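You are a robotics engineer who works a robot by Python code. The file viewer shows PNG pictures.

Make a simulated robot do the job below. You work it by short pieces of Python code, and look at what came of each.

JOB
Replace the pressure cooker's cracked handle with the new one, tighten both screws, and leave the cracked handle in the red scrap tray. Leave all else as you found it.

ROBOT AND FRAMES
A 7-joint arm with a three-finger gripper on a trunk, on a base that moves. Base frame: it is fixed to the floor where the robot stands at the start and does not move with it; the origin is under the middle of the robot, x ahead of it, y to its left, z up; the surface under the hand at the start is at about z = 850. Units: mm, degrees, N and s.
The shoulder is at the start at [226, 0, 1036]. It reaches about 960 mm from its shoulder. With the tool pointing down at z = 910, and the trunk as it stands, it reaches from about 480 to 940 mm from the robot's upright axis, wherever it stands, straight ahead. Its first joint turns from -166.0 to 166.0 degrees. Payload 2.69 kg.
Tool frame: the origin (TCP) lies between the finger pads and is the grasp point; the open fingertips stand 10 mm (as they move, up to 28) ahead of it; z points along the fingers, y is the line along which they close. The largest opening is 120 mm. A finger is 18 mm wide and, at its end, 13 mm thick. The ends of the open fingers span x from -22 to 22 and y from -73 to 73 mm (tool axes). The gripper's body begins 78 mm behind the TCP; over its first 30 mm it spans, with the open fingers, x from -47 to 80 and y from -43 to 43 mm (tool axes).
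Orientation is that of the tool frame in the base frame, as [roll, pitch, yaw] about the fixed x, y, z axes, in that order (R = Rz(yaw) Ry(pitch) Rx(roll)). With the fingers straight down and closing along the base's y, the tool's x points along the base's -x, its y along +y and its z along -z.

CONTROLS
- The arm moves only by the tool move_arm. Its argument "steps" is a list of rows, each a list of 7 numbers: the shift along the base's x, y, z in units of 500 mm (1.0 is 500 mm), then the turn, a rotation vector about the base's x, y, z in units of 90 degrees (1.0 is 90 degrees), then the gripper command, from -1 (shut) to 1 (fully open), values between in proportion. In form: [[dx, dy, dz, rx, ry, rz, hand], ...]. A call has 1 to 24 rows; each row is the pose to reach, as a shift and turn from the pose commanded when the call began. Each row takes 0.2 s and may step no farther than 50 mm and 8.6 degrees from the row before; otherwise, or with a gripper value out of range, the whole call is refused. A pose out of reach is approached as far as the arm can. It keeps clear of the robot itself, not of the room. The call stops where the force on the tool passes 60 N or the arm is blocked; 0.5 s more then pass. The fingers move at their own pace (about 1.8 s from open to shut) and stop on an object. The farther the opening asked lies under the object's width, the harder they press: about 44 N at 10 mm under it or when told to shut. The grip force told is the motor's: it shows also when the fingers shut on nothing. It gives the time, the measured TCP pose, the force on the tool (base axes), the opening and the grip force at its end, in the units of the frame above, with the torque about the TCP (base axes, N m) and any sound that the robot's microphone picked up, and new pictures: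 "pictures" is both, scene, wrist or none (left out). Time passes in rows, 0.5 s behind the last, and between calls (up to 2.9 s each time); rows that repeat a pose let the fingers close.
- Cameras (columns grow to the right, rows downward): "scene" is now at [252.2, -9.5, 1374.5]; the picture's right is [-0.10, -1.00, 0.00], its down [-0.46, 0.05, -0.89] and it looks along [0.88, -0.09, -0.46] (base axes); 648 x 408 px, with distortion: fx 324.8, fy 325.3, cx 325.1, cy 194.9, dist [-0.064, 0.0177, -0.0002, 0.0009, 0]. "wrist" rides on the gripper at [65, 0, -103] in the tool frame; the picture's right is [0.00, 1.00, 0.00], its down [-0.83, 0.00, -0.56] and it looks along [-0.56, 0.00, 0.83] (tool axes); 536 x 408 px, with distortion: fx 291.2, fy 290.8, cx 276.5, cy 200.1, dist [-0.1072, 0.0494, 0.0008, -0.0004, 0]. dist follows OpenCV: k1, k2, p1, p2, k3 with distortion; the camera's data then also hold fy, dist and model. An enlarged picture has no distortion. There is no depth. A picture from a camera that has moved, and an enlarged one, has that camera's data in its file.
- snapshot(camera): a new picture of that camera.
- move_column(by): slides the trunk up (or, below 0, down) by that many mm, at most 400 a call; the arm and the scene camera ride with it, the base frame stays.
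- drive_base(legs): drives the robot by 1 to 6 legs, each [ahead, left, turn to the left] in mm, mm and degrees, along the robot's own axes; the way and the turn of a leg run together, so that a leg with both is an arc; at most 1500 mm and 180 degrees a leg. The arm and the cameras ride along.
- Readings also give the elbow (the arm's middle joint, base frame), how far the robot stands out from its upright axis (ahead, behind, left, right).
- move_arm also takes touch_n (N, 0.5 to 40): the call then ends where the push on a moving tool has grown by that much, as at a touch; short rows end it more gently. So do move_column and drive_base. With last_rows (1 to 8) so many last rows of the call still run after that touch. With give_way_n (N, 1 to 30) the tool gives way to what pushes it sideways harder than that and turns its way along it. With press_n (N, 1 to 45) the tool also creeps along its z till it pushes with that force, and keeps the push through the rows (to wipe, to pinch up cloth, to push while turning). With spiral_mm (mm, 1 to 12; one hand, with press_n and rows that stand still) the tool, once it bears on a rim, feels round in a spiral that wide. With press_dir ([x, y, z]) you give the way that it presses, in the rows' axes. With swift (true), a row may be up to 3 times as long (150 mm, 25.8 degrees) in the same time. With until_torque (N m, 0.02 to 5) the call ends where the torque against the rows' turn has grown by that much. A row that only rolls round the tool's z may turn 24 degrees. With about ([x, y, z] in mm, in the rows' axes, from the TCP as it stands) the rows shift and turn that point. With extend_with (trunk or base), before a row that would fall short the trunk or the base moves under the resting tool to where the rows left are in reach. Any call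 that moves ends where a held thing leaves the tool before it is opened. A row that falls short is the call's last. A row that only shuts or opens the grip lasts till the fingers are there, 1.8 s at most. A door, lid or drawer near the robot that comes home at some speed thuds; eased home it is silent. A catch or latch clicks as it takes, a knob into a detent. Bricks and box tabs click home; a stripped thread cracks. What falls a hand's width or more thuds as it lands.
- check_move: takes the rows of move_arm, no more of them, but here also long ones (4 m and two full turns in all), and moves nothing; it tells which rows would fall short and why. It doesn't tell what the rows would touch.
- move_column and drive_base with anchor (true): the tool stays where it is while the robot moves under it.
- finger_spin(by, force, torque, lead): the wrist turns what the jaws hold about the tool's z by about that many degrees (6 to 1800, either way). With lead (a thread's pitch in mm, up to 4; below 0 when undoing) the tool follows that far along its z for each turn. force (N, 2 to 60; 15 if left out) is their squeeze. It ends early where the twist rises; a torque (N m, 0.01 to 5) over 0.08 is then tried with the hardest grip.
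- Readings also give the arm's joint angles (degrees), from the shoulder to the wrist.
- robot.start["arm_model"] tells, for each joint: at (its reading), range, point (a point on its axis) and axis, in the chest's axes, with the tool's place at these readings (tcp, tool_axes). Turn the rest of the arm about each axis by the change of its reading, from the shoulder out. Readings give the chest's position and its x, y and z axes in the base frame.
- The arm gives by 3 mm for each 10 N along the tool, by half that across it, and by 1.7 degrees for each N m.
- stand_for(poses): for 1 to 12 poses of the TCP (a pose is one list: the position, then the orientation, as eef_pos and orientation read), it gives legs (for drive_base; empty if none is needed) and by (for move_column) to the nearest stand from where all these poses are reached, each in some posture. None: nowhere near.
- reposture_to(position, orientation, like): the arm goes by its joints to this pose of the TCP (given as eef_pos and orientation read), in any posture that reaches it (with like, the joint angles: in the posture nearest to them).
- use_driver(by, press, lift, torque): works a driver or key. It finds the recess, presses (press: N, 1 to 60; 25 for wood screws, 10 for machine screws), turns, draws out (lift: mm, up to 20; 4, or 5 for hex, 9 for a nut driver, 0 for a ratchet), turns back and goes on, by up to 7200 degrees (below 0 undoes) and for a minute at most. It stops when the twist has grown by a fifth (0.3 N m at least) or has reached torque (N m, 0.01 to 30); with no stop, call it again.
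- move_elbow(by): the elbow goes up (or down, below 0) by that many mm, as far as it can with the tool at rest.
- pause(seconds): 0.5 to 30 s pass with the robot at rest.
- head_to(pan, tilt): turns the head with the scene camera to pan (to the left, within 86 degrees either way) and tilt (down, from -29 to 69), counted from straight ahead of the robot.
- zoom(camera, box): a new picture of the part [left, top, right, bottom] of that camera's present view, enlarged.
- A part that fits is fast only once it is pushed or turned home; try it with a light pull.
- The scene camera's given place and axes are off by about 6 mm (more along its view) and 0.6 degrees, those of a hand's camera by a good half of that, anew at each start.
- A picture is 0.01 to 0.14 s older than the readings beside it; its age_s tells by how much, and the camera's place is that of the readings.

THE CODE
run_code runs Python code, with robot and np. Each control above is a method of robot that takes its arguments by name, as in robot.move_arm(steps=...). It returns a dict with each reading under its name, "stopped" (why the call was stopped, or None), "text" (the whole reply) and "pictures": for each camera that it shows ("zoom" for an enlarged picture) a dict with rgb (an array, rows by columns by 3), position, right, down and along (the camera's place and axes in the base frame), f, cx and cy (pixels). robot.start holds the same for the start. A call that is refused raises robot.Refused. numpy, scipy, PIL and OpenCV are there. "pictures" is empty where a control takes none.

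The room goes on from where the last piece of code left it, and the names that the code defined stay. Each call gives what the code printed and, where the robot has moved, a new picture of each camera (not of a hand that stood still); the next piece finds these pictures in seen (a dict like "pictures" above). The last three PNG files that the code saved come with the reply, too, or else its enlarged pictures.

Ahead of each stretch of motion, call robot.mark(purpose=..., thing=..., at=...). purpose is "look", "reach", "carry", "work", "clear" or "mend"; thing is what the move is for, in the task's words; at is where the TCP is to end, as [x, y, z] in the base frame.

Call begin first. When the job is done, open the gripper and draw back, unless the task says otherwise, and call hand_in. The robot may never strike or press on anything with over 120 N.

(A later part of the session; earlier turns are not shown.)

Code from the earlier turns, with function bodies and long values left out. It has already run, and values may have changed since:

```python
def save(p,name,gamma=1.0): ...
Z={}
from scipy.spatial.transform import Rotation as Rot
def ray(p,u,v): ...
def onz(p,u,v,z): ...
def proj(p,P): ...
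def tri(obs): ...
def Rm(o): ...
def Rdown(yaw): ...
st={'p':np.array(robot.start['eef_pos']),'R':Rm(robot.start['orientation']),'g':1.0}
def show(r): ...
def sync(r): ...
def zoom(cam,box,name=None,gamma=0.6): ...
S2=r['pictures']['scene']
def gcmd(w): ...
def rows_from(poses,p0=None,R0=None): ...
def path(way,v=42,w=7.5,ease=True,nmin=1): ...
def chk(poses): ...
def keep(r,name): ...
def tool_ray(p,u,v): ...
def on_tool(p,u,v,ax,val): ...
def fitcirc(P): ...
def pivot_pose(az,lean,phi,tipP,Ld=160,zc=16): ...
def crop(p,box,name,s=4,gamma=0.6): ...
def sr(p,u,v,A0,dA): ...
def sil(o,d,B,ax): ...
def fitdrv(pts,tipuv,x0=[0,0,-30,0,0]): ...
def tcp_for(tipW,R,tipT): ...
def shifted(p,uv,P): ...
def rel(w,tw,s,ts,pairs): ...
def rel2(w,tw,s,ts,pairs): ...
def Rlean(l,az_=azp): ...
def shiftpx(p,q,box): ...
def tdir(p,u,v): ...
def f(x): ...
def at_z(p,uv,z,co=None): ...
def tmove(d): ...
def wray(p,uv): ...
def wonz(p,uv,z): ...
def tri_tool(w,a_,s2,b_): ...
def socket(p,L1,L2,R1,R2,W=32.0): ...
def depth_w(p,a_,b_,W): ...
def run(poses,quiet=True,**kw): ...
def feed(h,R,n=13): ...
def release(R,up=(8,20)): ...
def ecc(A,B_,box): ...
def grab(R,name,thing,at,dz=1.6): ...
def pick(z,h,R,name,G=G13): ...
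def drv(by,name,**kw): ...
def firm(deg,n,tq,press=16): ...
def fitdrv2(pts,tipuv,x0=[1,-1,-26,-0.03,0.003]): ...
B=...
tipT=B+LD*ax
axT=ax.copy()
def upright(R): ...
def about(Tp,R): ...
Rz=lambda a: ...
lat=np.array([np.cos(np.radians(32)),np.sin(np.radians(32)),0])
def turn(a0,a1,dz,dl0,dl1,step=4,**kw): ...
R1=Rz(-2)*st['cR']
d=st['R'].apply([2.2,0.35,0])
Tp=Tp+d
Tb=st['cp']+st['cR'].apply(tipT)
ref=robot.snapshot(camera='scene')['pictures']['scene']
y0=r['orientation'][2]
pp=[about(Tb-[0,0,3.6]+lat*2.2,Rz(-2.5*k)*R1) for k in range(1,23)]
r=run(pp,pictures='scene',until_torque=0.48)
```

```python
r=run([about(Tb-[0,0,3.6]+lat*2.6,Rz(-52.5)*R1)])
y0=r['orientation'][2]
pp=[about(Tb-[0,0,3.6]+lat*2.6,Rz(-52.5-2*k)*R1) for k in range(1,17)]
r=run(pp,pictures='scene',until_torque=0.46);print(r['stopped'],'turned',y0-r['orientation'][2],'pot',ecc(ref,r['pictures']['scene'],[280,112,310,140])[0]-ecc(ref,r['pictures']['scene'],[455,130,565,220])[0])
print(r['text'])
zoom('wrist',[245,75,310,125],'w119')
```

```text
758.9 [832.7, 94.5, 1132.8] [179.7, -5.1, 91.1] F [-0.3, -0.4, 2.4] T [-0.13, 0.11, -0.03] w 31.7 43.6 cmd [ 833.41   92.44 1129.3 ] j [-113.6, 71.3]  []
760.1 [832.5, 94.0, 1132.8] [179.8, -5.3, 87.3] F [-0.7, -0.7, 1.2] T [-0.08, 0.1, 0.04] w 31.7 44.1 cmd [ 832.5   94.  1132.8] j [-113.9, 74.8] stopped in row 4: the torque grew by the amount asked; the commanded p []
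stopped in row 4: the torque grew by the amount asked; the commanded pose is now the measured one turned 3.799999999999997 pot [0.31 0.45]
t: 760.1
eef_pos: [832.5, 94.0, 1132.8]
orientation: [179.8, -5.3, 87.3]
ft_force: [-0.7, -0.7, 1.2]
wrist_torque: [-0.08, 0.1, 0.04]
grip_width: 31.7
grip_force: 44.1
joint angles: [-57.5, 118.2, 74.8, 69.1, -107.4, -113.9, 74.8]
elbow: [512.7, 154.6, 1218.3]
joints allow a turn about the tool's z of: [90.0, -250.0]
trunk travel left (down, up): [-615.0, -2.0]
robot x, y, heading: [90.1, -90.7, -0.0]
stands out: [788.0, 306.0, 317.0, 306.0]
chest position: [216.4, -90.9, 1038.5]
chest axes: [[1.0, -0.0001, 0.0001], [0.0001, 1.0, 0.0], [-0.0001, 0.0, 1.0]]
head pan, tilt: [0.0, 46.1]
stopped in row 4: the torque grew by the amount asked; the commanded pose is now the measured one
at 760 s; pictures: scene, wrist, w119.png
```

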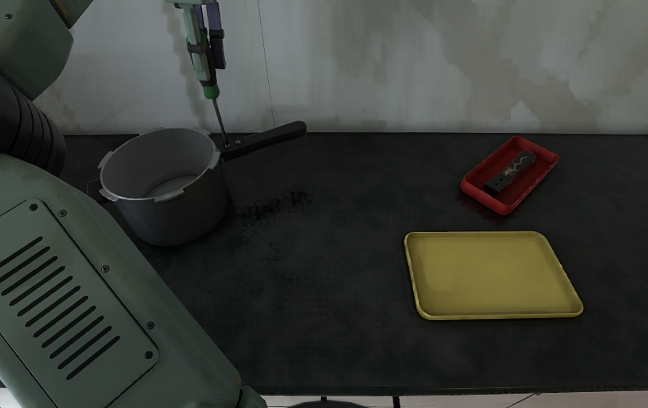

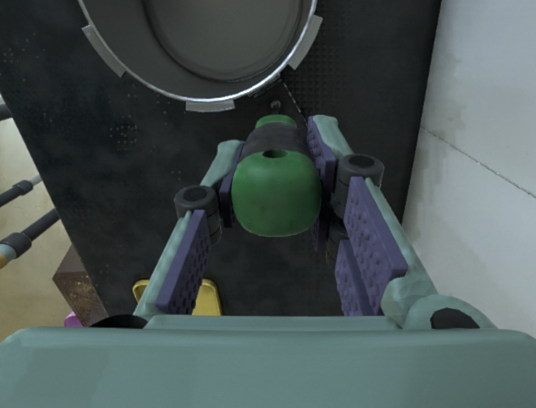

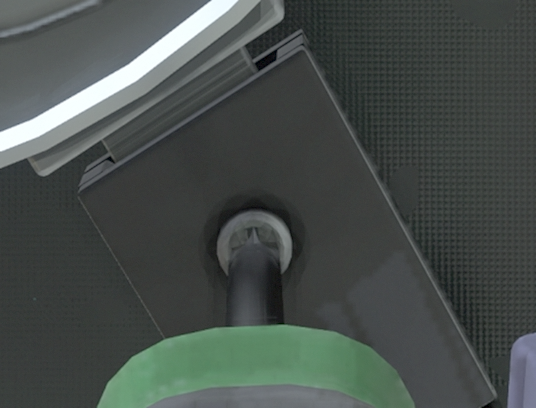

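```python
Rc=st['cR'];Tp=st['cp']+Rc.apply(tipT)
robot.mark(purpose='carry',thing='screwdriver back to the yellow tray',at=[592.,-294.,892.])
r=run([about(Tp+[0,0,dz],Rc) for dz in (4,10,18,26)])
zoom('scene',[216,128,248,156],'s120')
zoom('wrist',[245,70,310,125],'w120')
Rf=Rdown(89.5)*Rot.from_euler('y',-35,degrees=True);print(Rf.apply([0,0,1]),Rf.apply([1,0,0]),Rf.apply(axT))
Rm_=Rdown(89)*Rot.from_euler('y',-12,degrees=True)
pp=path([about([775,-110,1000],Rm_),about([605,-455,915],Rf),about([592,-472,866],Rf)],v=40)
for p,R,_ in pp: print(p,p+R.apply(tipT))
chk(pp)
```

```text
761.4 [833.1, 94.5, 1161.7] [179.7, -5.4, 87.3] F [0.4, 0.1, -1.0] T [-0.02, -0.02, 0.01] w 31.7 44.3 cmd [ 832.5   94.  1158.8] j [-115.8, 77.2]  []
[-0.01 -0.57 -0.82] [ 0.01  0.82 -0.57] [-0.01 -0.65 -0.76]
[ 826.49   74.04 1161.47] [826.43  71.9  987.81]
[ 813.81   34.61 1164.95] [813.24  19.65 991.92]
[ 800.16   -3.94 1166.56] [799.19 -31.63 995.11]
[ 785.49  -41.31 1167.02] [784.21 -81.58 998.08]
[ 769.53  -77.53 1166.68] [ 768.09 -128.29 1000.59]
[ 750.83 -115.02 1162.97] [ 749.35 -173.48  999.43]
[ 729.89 -153.44 1155.55] [ 728.37 -219.46  994.91]
[ 707.63 -191.7  1144.8 ] [ 706.08 -265.14  987.42]
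[ 684.97 -228.72 1131.1 ] [ 683.4  -309.42  977.32]
[ 662.84 -263.41 1114.83] [ 661.27 -351.19  964.98]
[ 642.17 -294.69 1096.37] [ 640.6  -389.37  950.78]
[ 623.88 -321.48 1076.1 ] [ 622.32 -422.85  935.08]
[ 608.9  -342.7  1054.39] [ 607.36 -450.54  918.25]
[ 597.97 -357.46 1022.21] [ 596.43 -466.48  887.02]
[ 593.54 -362.97 1001.18] [ 592. -472.  866.]
every row is in reach
at 761 s; pictures: scene, wrist, s120.png, w120.png
```

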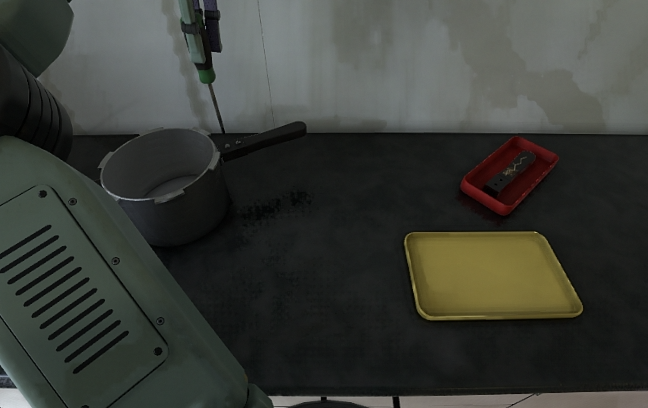

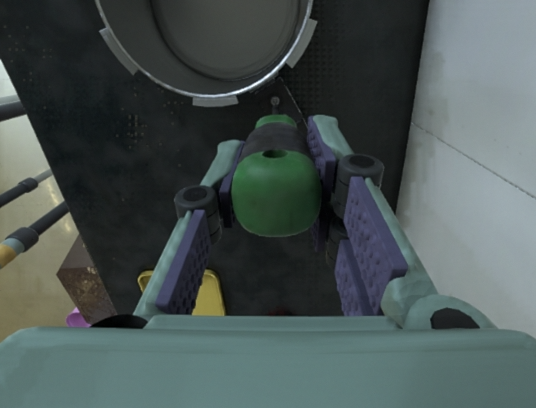

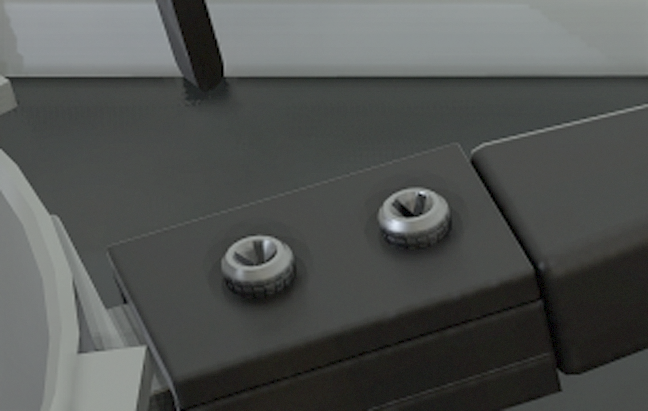

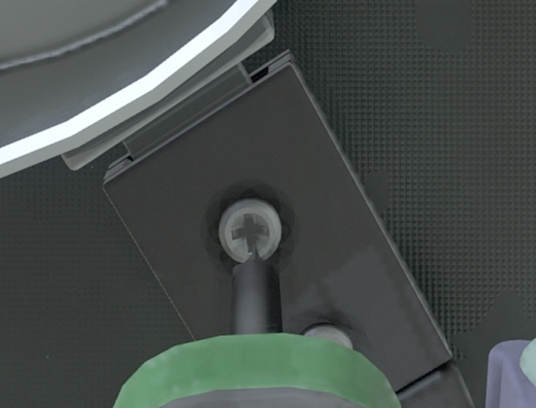

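```python
r=run(pp,pictures='both')
c=proj(r['pictures']['scene'],[592,-400,900]);zoom('scene',[c[0]-100,c[1]-80,c[0]+70,c[1]+60],'s121')
```

```text
765.0 [593.1, -363.4, 1002.2] [179.6, 35.0, 89.3] F [-0.5, 0.3, -0.5] T [0.0, -0.02, 0.03] w 31.7 43.6 cmd [ 593.54 -362.97 1001.18] j [-61.9, -3.9]  []
at 765 s; pictures: scene, wrist, s121.png
```

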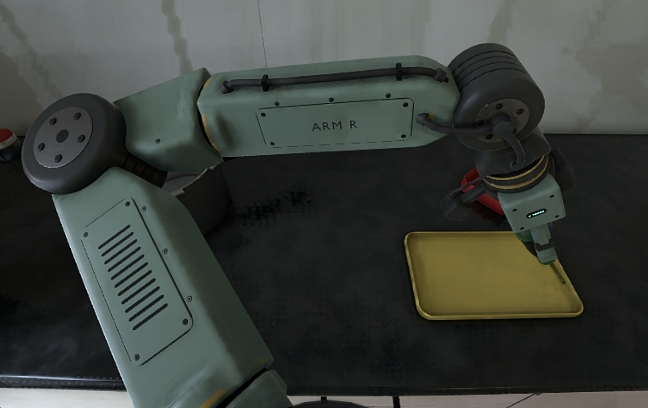

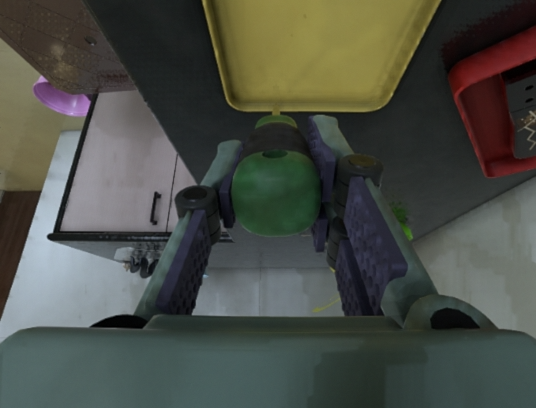

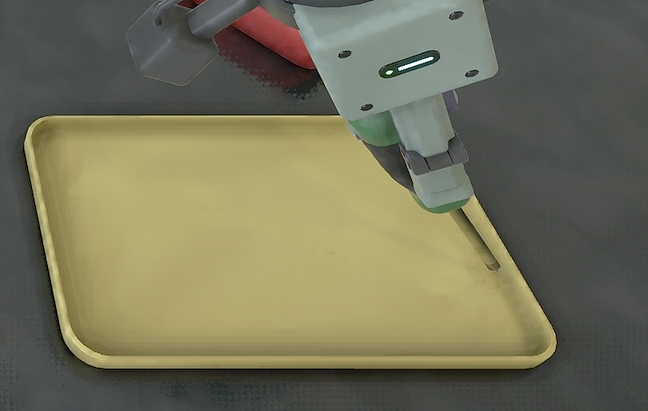

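```python
zp=18.;piv=B+axT*((zp-B[2])/axT[2]);Lp=np.linalg.norm(tipT-piv);print(piv,Lp)
def arc(phi,ty,tz=854.5):
    P=np.array([592,ty,tz])+Lp*np.array([0.009,np.cos(np.radians(phi)),np.sin(np.radians(phi))]);return (P-Rf.apply(piv),Rf,-1)
pp=[arc(49.5,-468,861),arc(49.5,-466,855.5)]+[arc(f_,-466+9*(49.5-f_)/37.5) for f_ in np.arange(47.5,15,-3)]
robot.mark(purpose='carry',thing='lay the screwdriver in the yellow tray',at=[592.,-294.,892.])
r=run(pp,touch_n=14,pictures='both')
zoom('scene',[410,225,590,330],'s122')
```

```text
[ 3.05 -0.05 18.  ] 155.98261715641146
769.5 [593.1, -301.8, 919.9] [179.5, 35.7, 89.3] F [-0.5, -1.0, 2.1] T [-0.37, 0.0, 0.0] w 31.7 43.7 cmd [ 593.53 -301.73  917.9 ] j [-59.1, 4.0]  []
at 770 s; pictures: scene, wrist, s122.png
```

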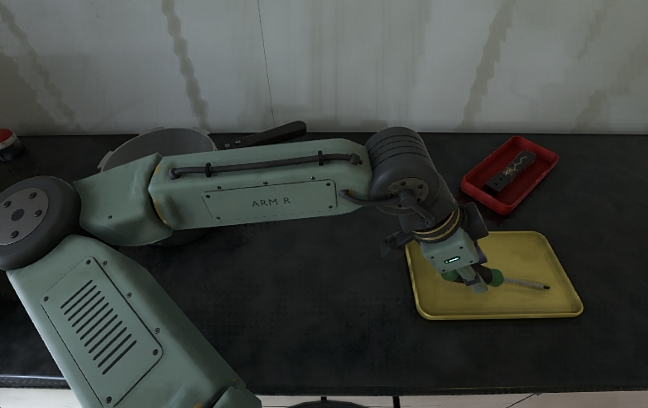

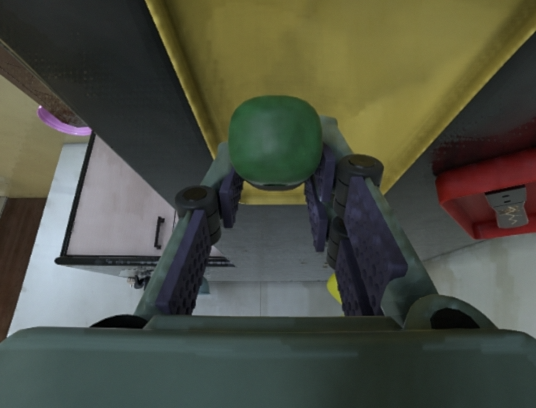

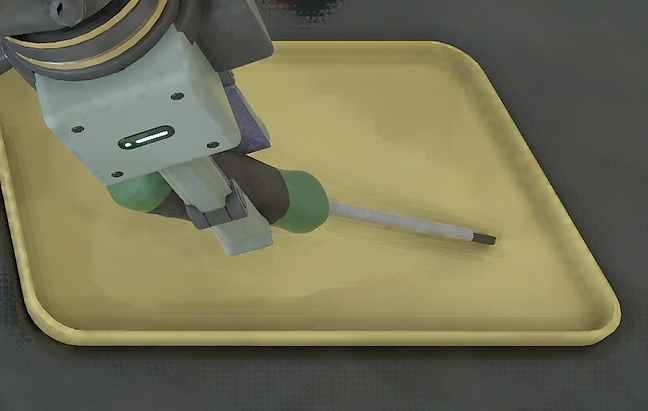

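```python
p0=st['cp'].copy()
pp=[(p0+[0,-0.5*min(k,4),-dz],Rf,-1) for k,dz in enumerate((5,10,15,19,22,24,26,28,30,32),1)]
r=run(pp,touch_n=5,pictures='both')
zoom('scene',[410,225,590,330],'s123')
```

```text
772.3 [592.5, -303.5, 889.3] [179.5, 35.3, 89.4] F [-0.4, 0.2, 0.8] T [0.08, -0.02, 0.02] w 31.7 44.0 cmd [ 593.53 -303.73  889.3 ] j [-56.4, 3.5] stopped in row 10: the force on the tool changed by as much as was ask []
at 772 s; pictures: scene, wrist, s123.png
```

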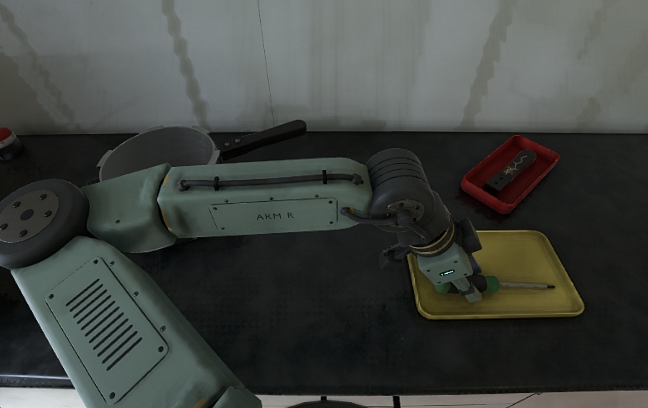

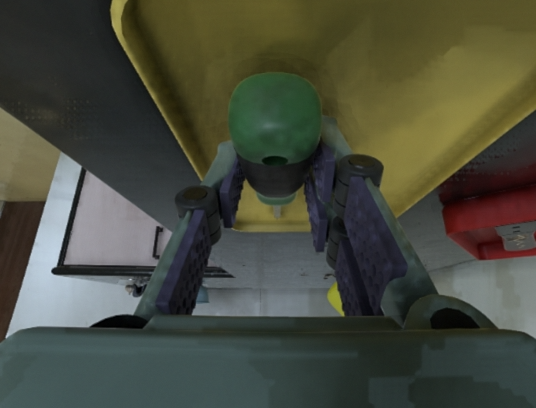

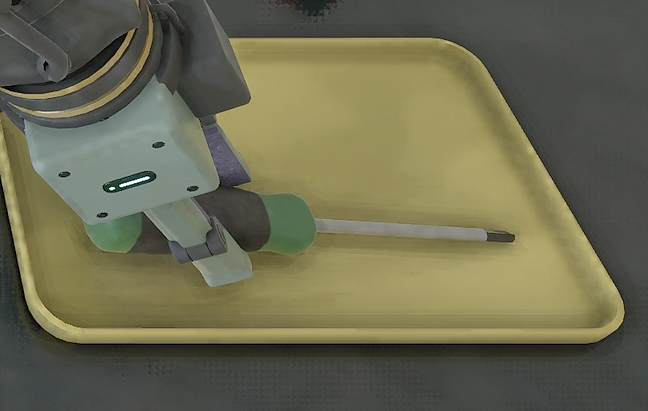

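```python
p0=st['cp'].copy();G46=gcmd(46)
robot.mark(purpose='clear',thing='screwdriver',at=list(map(float,p0+[0,20,60])))
r=run([(p0+[0,0,1],Rf,-1),(p0+[0,0,1],Rf,gcmd(44)),(p0+[0,2,8],Rf,gcmd(44)),(p0+[0,7,24],Rf,gcmd(44)),(p0+[0,15,48],Rf,gcmd(44))])
Rg=Rdown(120.7);gP=np.array([843.8,81.8,971.0]);pre=gP+[0,0,32]
robot.mark(purpose='reach',thing='new handle, to slide the cooker back',at=list(map(float,gP)))
pp=path([([700,-130,1010],Rdown(102)*Rot.from_euler('y',-16,degrees=True),G46),(pre+[-8,-14,22],Rdown(119),G46),(pre,Rg,G46)],v=40);chk(pp)
r=run(pp+[pp[-1]],pictures='both')
zoom('wrist',[215,55,340,190],'w124')
zoom('scene',[410,225,590,330],'s124')
```

```text
774.7 [593.8, -287.8, 938.5] [179.4, 34.9, 89.5] F [-0.2, -0.2, -0.4] T [-0.01, 0.02, -0.02] w 44.5 0.1 cmd [ 593.53 -288.73  937.3 ] j [-61.9, 6.0]  []
every row is in reach
778.1 [844.5, 81.8, 1004.2] [-179.9, 0.2, 120.6] F [0.2, 0.2, -0.8] T [-0.04, -0.02, 0.01] w 45.5 0.1 cmd [ 843.8   81.8 1003. ] j [-101.0, 36.5]  []
at 778 s; pictures: scene, wrist, w124.png, s124.png
```

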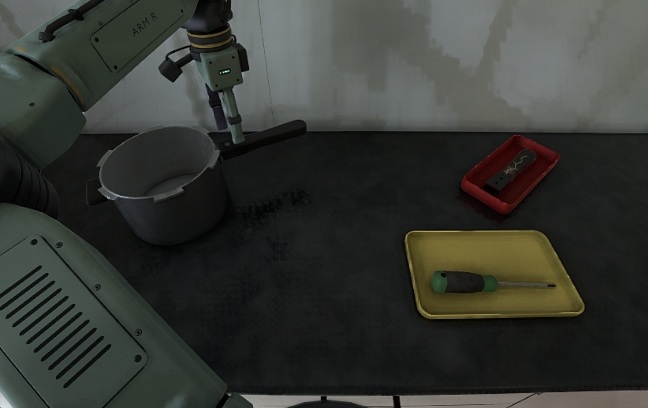

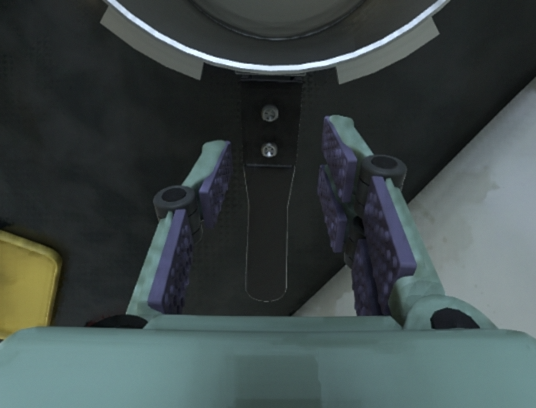

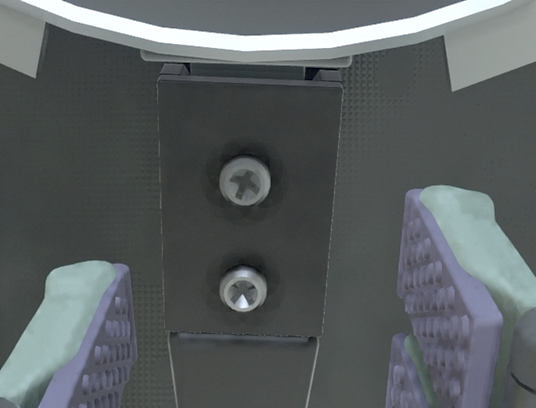

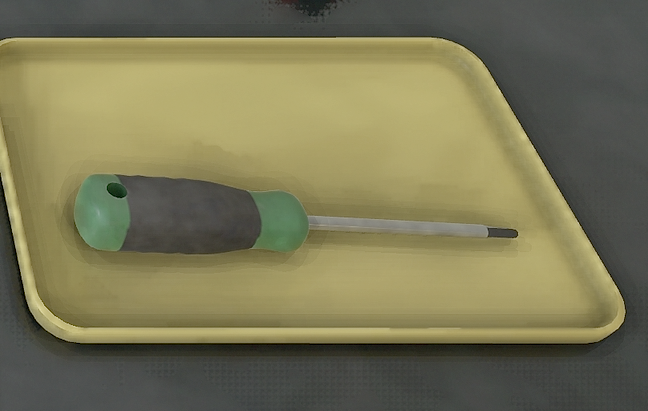

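```python
p=Z['w124'];z,m1,ang,y0=socket(p,(158,84),(166,331),(342,90),(322,335))
mo=at_z(p,(250,84),z);print(mo)
Rg2=Rg*Rot.from_euler('z',ang+0.1,degrees=True)
d=np.array([mo[0]-33,y0+0.2,z-13.6]);g1=tmove(d);print(d,g1)
pp=path([(tmove(d*[1,1,0.45]),Rg2,gcmd(44)),(g1,Rg2,gcmd(43))],v=12)
r=run(pp+[pp[-1],(g1,Rg2,-1),(g1,Rg2,-1)])
goal=np.array([877.3,78.0,g1[2]])
robot.mark(purpose='carry',thing='cooker back to where it stood',at=list(map(float,goal)))
pp=path([(goal,Rdown(143.2),-1)],v=5,w=2.4)
r=run(pp+[pp[-1]],touch_n=22,pictures='both')
print(r['text'])
print('vs start',ecc(S2,r['pictures']['scene'],[140,185,250,255]),ecc(S2,r['pictures']['scene'],[275,95,298,118]))
```

```text
z 50.24 50.38 m1 [32.88 -2.41 50.31] m2 [-14.69  -4.1   50.31] ang 2.04 y0 -3.58
[33.37 -2.44 50.31]
[ 0.37 -3.38 36.71] [840.71  80.25 966.3 ]
780.3 [842.7, 81.1, 968.3] [180.0, 0.2, 118.7] F [1.4, -0.9, 0.2] T [0.28, 0.2, -0.01] w 31.7 43.5 cmd [840.71  80.25 966.3 ] j [-97.9, 36.6]  []
782.9 [877.1, 78.2, 967.5] [179.9, 0.0, 142.8] F [-0.8, 2.2, -0.6] T [-0.08, -0.17, -0.29] w 31.7 43.8 cmd [877.3  78.  966.3] j [-97.5, 15.8]  []
t: 782.9
eef_pos: [877.1, 78.2, 967.5]
orientation: [179.9, 0.0, 142.8]
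ft_force: [-0.8, 2.2, -0.6]
wrist_torque: [-0.08, -0.17, -0.29]
grip_width: 31.7
grip_force: 43.8
joint angles: [-56.7, 107.4, 86.3, 76.5, -106.1, -97.5, 15.8]
elbow: [534.2, 175.9, 1146.0]
joints allow a turn about the tool's z of: [150.0, -190.0]
trunk travel left (down, up): [-613.0, 0.0]
robot x, y, heading: [90.1, -90.7, -0.0]
stands out: [834.0, 306.0, 338.0, 306.0]
chest position: [216.5, -90.9, 1036.4]
chest axes: [[1.0, -0.0001, 0.0001], [0.0001, 1.0, -0.0003], [-0.0001, 0.0003, 1.0]]
head pan, tilt: [0.0, 46.1]
vs start (array([-0.1 ,  0.45], dtype=float32), 0.98) (array([0.36, 0.8 ], dtype=float32), 0.981)
at 783 s; pictures: scene, wrist
```

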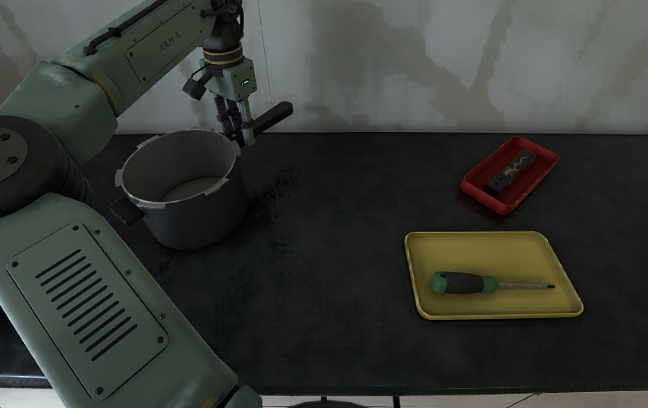

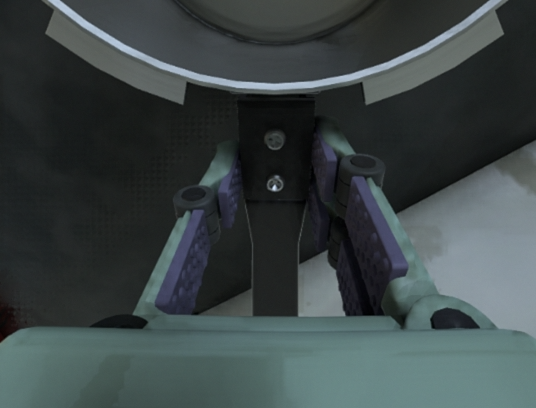

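```python
p0=st['cp'].copy();Rz_=st['cR'];end=np.array([690,250,1110.])
robot.mark(purpose='clear',thing='new handle',at=list(map(float,end)))
r=run([(p0,Rz_,G46),(p0+[0,0,8],Rz_,G46),(p0+[0,0,26],Rz_,G46),(p0+[0,0,50],Rz_,G46)])
zoom('wrist',[235,70,320,170],'w125')
pp=path([([830,115,1075],Rdown(150),gcmd(75)),(end,Rdown(175),1.0)],v=36);chk(pp)
r=run(pp+[pp[-1]]*2,pictures='both');keep(r,'F')
c=proj(S2,[850,80,972]);zoom('scene',[c[0]-20,c[1]-14,c[0]+20,c[1]+12],'sFscr')
zoom('scene',[400,120,600,330],'sFtr')
```

```text
785.7 [878.1, 77.5, 1019.2] [179.9, 0.0, 143.3] F [0.1, 0.4, -0.3] T [0.0, -0.02, -0.03] w 45.6 0.1 cmd [ 877.3   78.  1016.3] j [-101.6, 16.9]  []
every row is in reach
788.0 [688.9, 250.3, 1111.5] [179.9, 0.2, 174.8] F [-0.4, -0.3, -0.4] T [-0.01, 0.03, 0.04] w 119.7 0.1 cmd [ 690.  250. 1110.] j [-114.4, 1.9]  []
at 788 s; pictures: scene, wrist, w125.png, sFscr.png, sFtr.png
```

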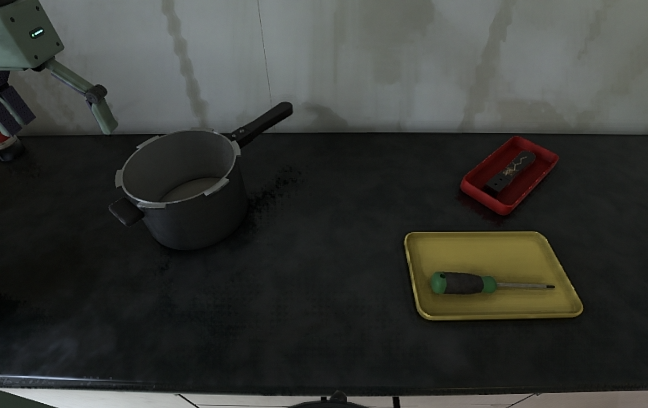

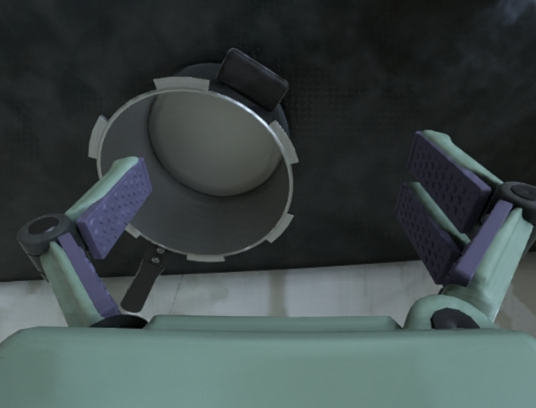

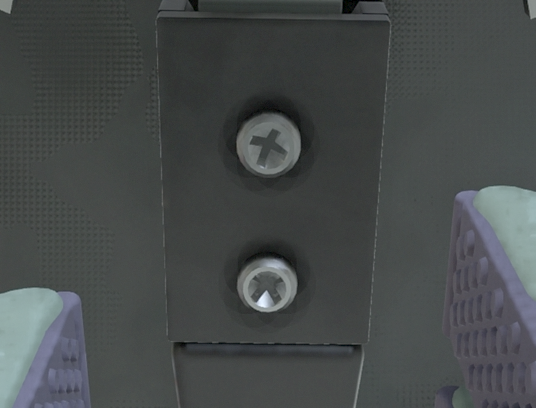

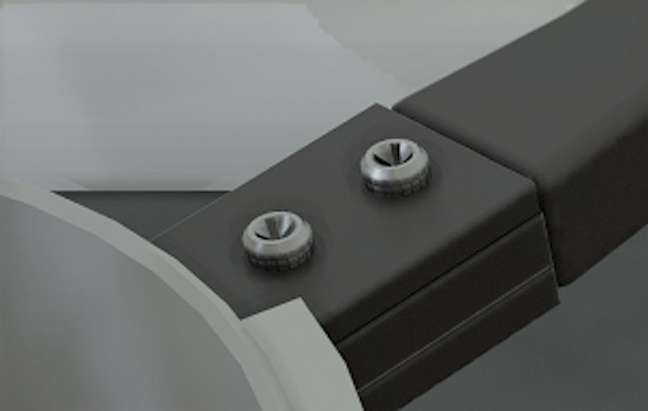

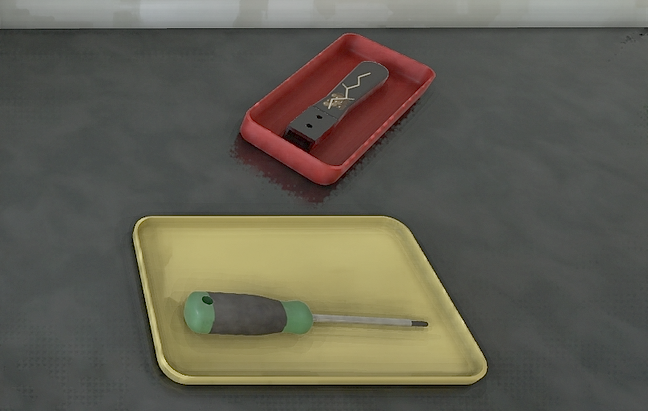

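Request:
hand_in()

```text
Handed in.
```

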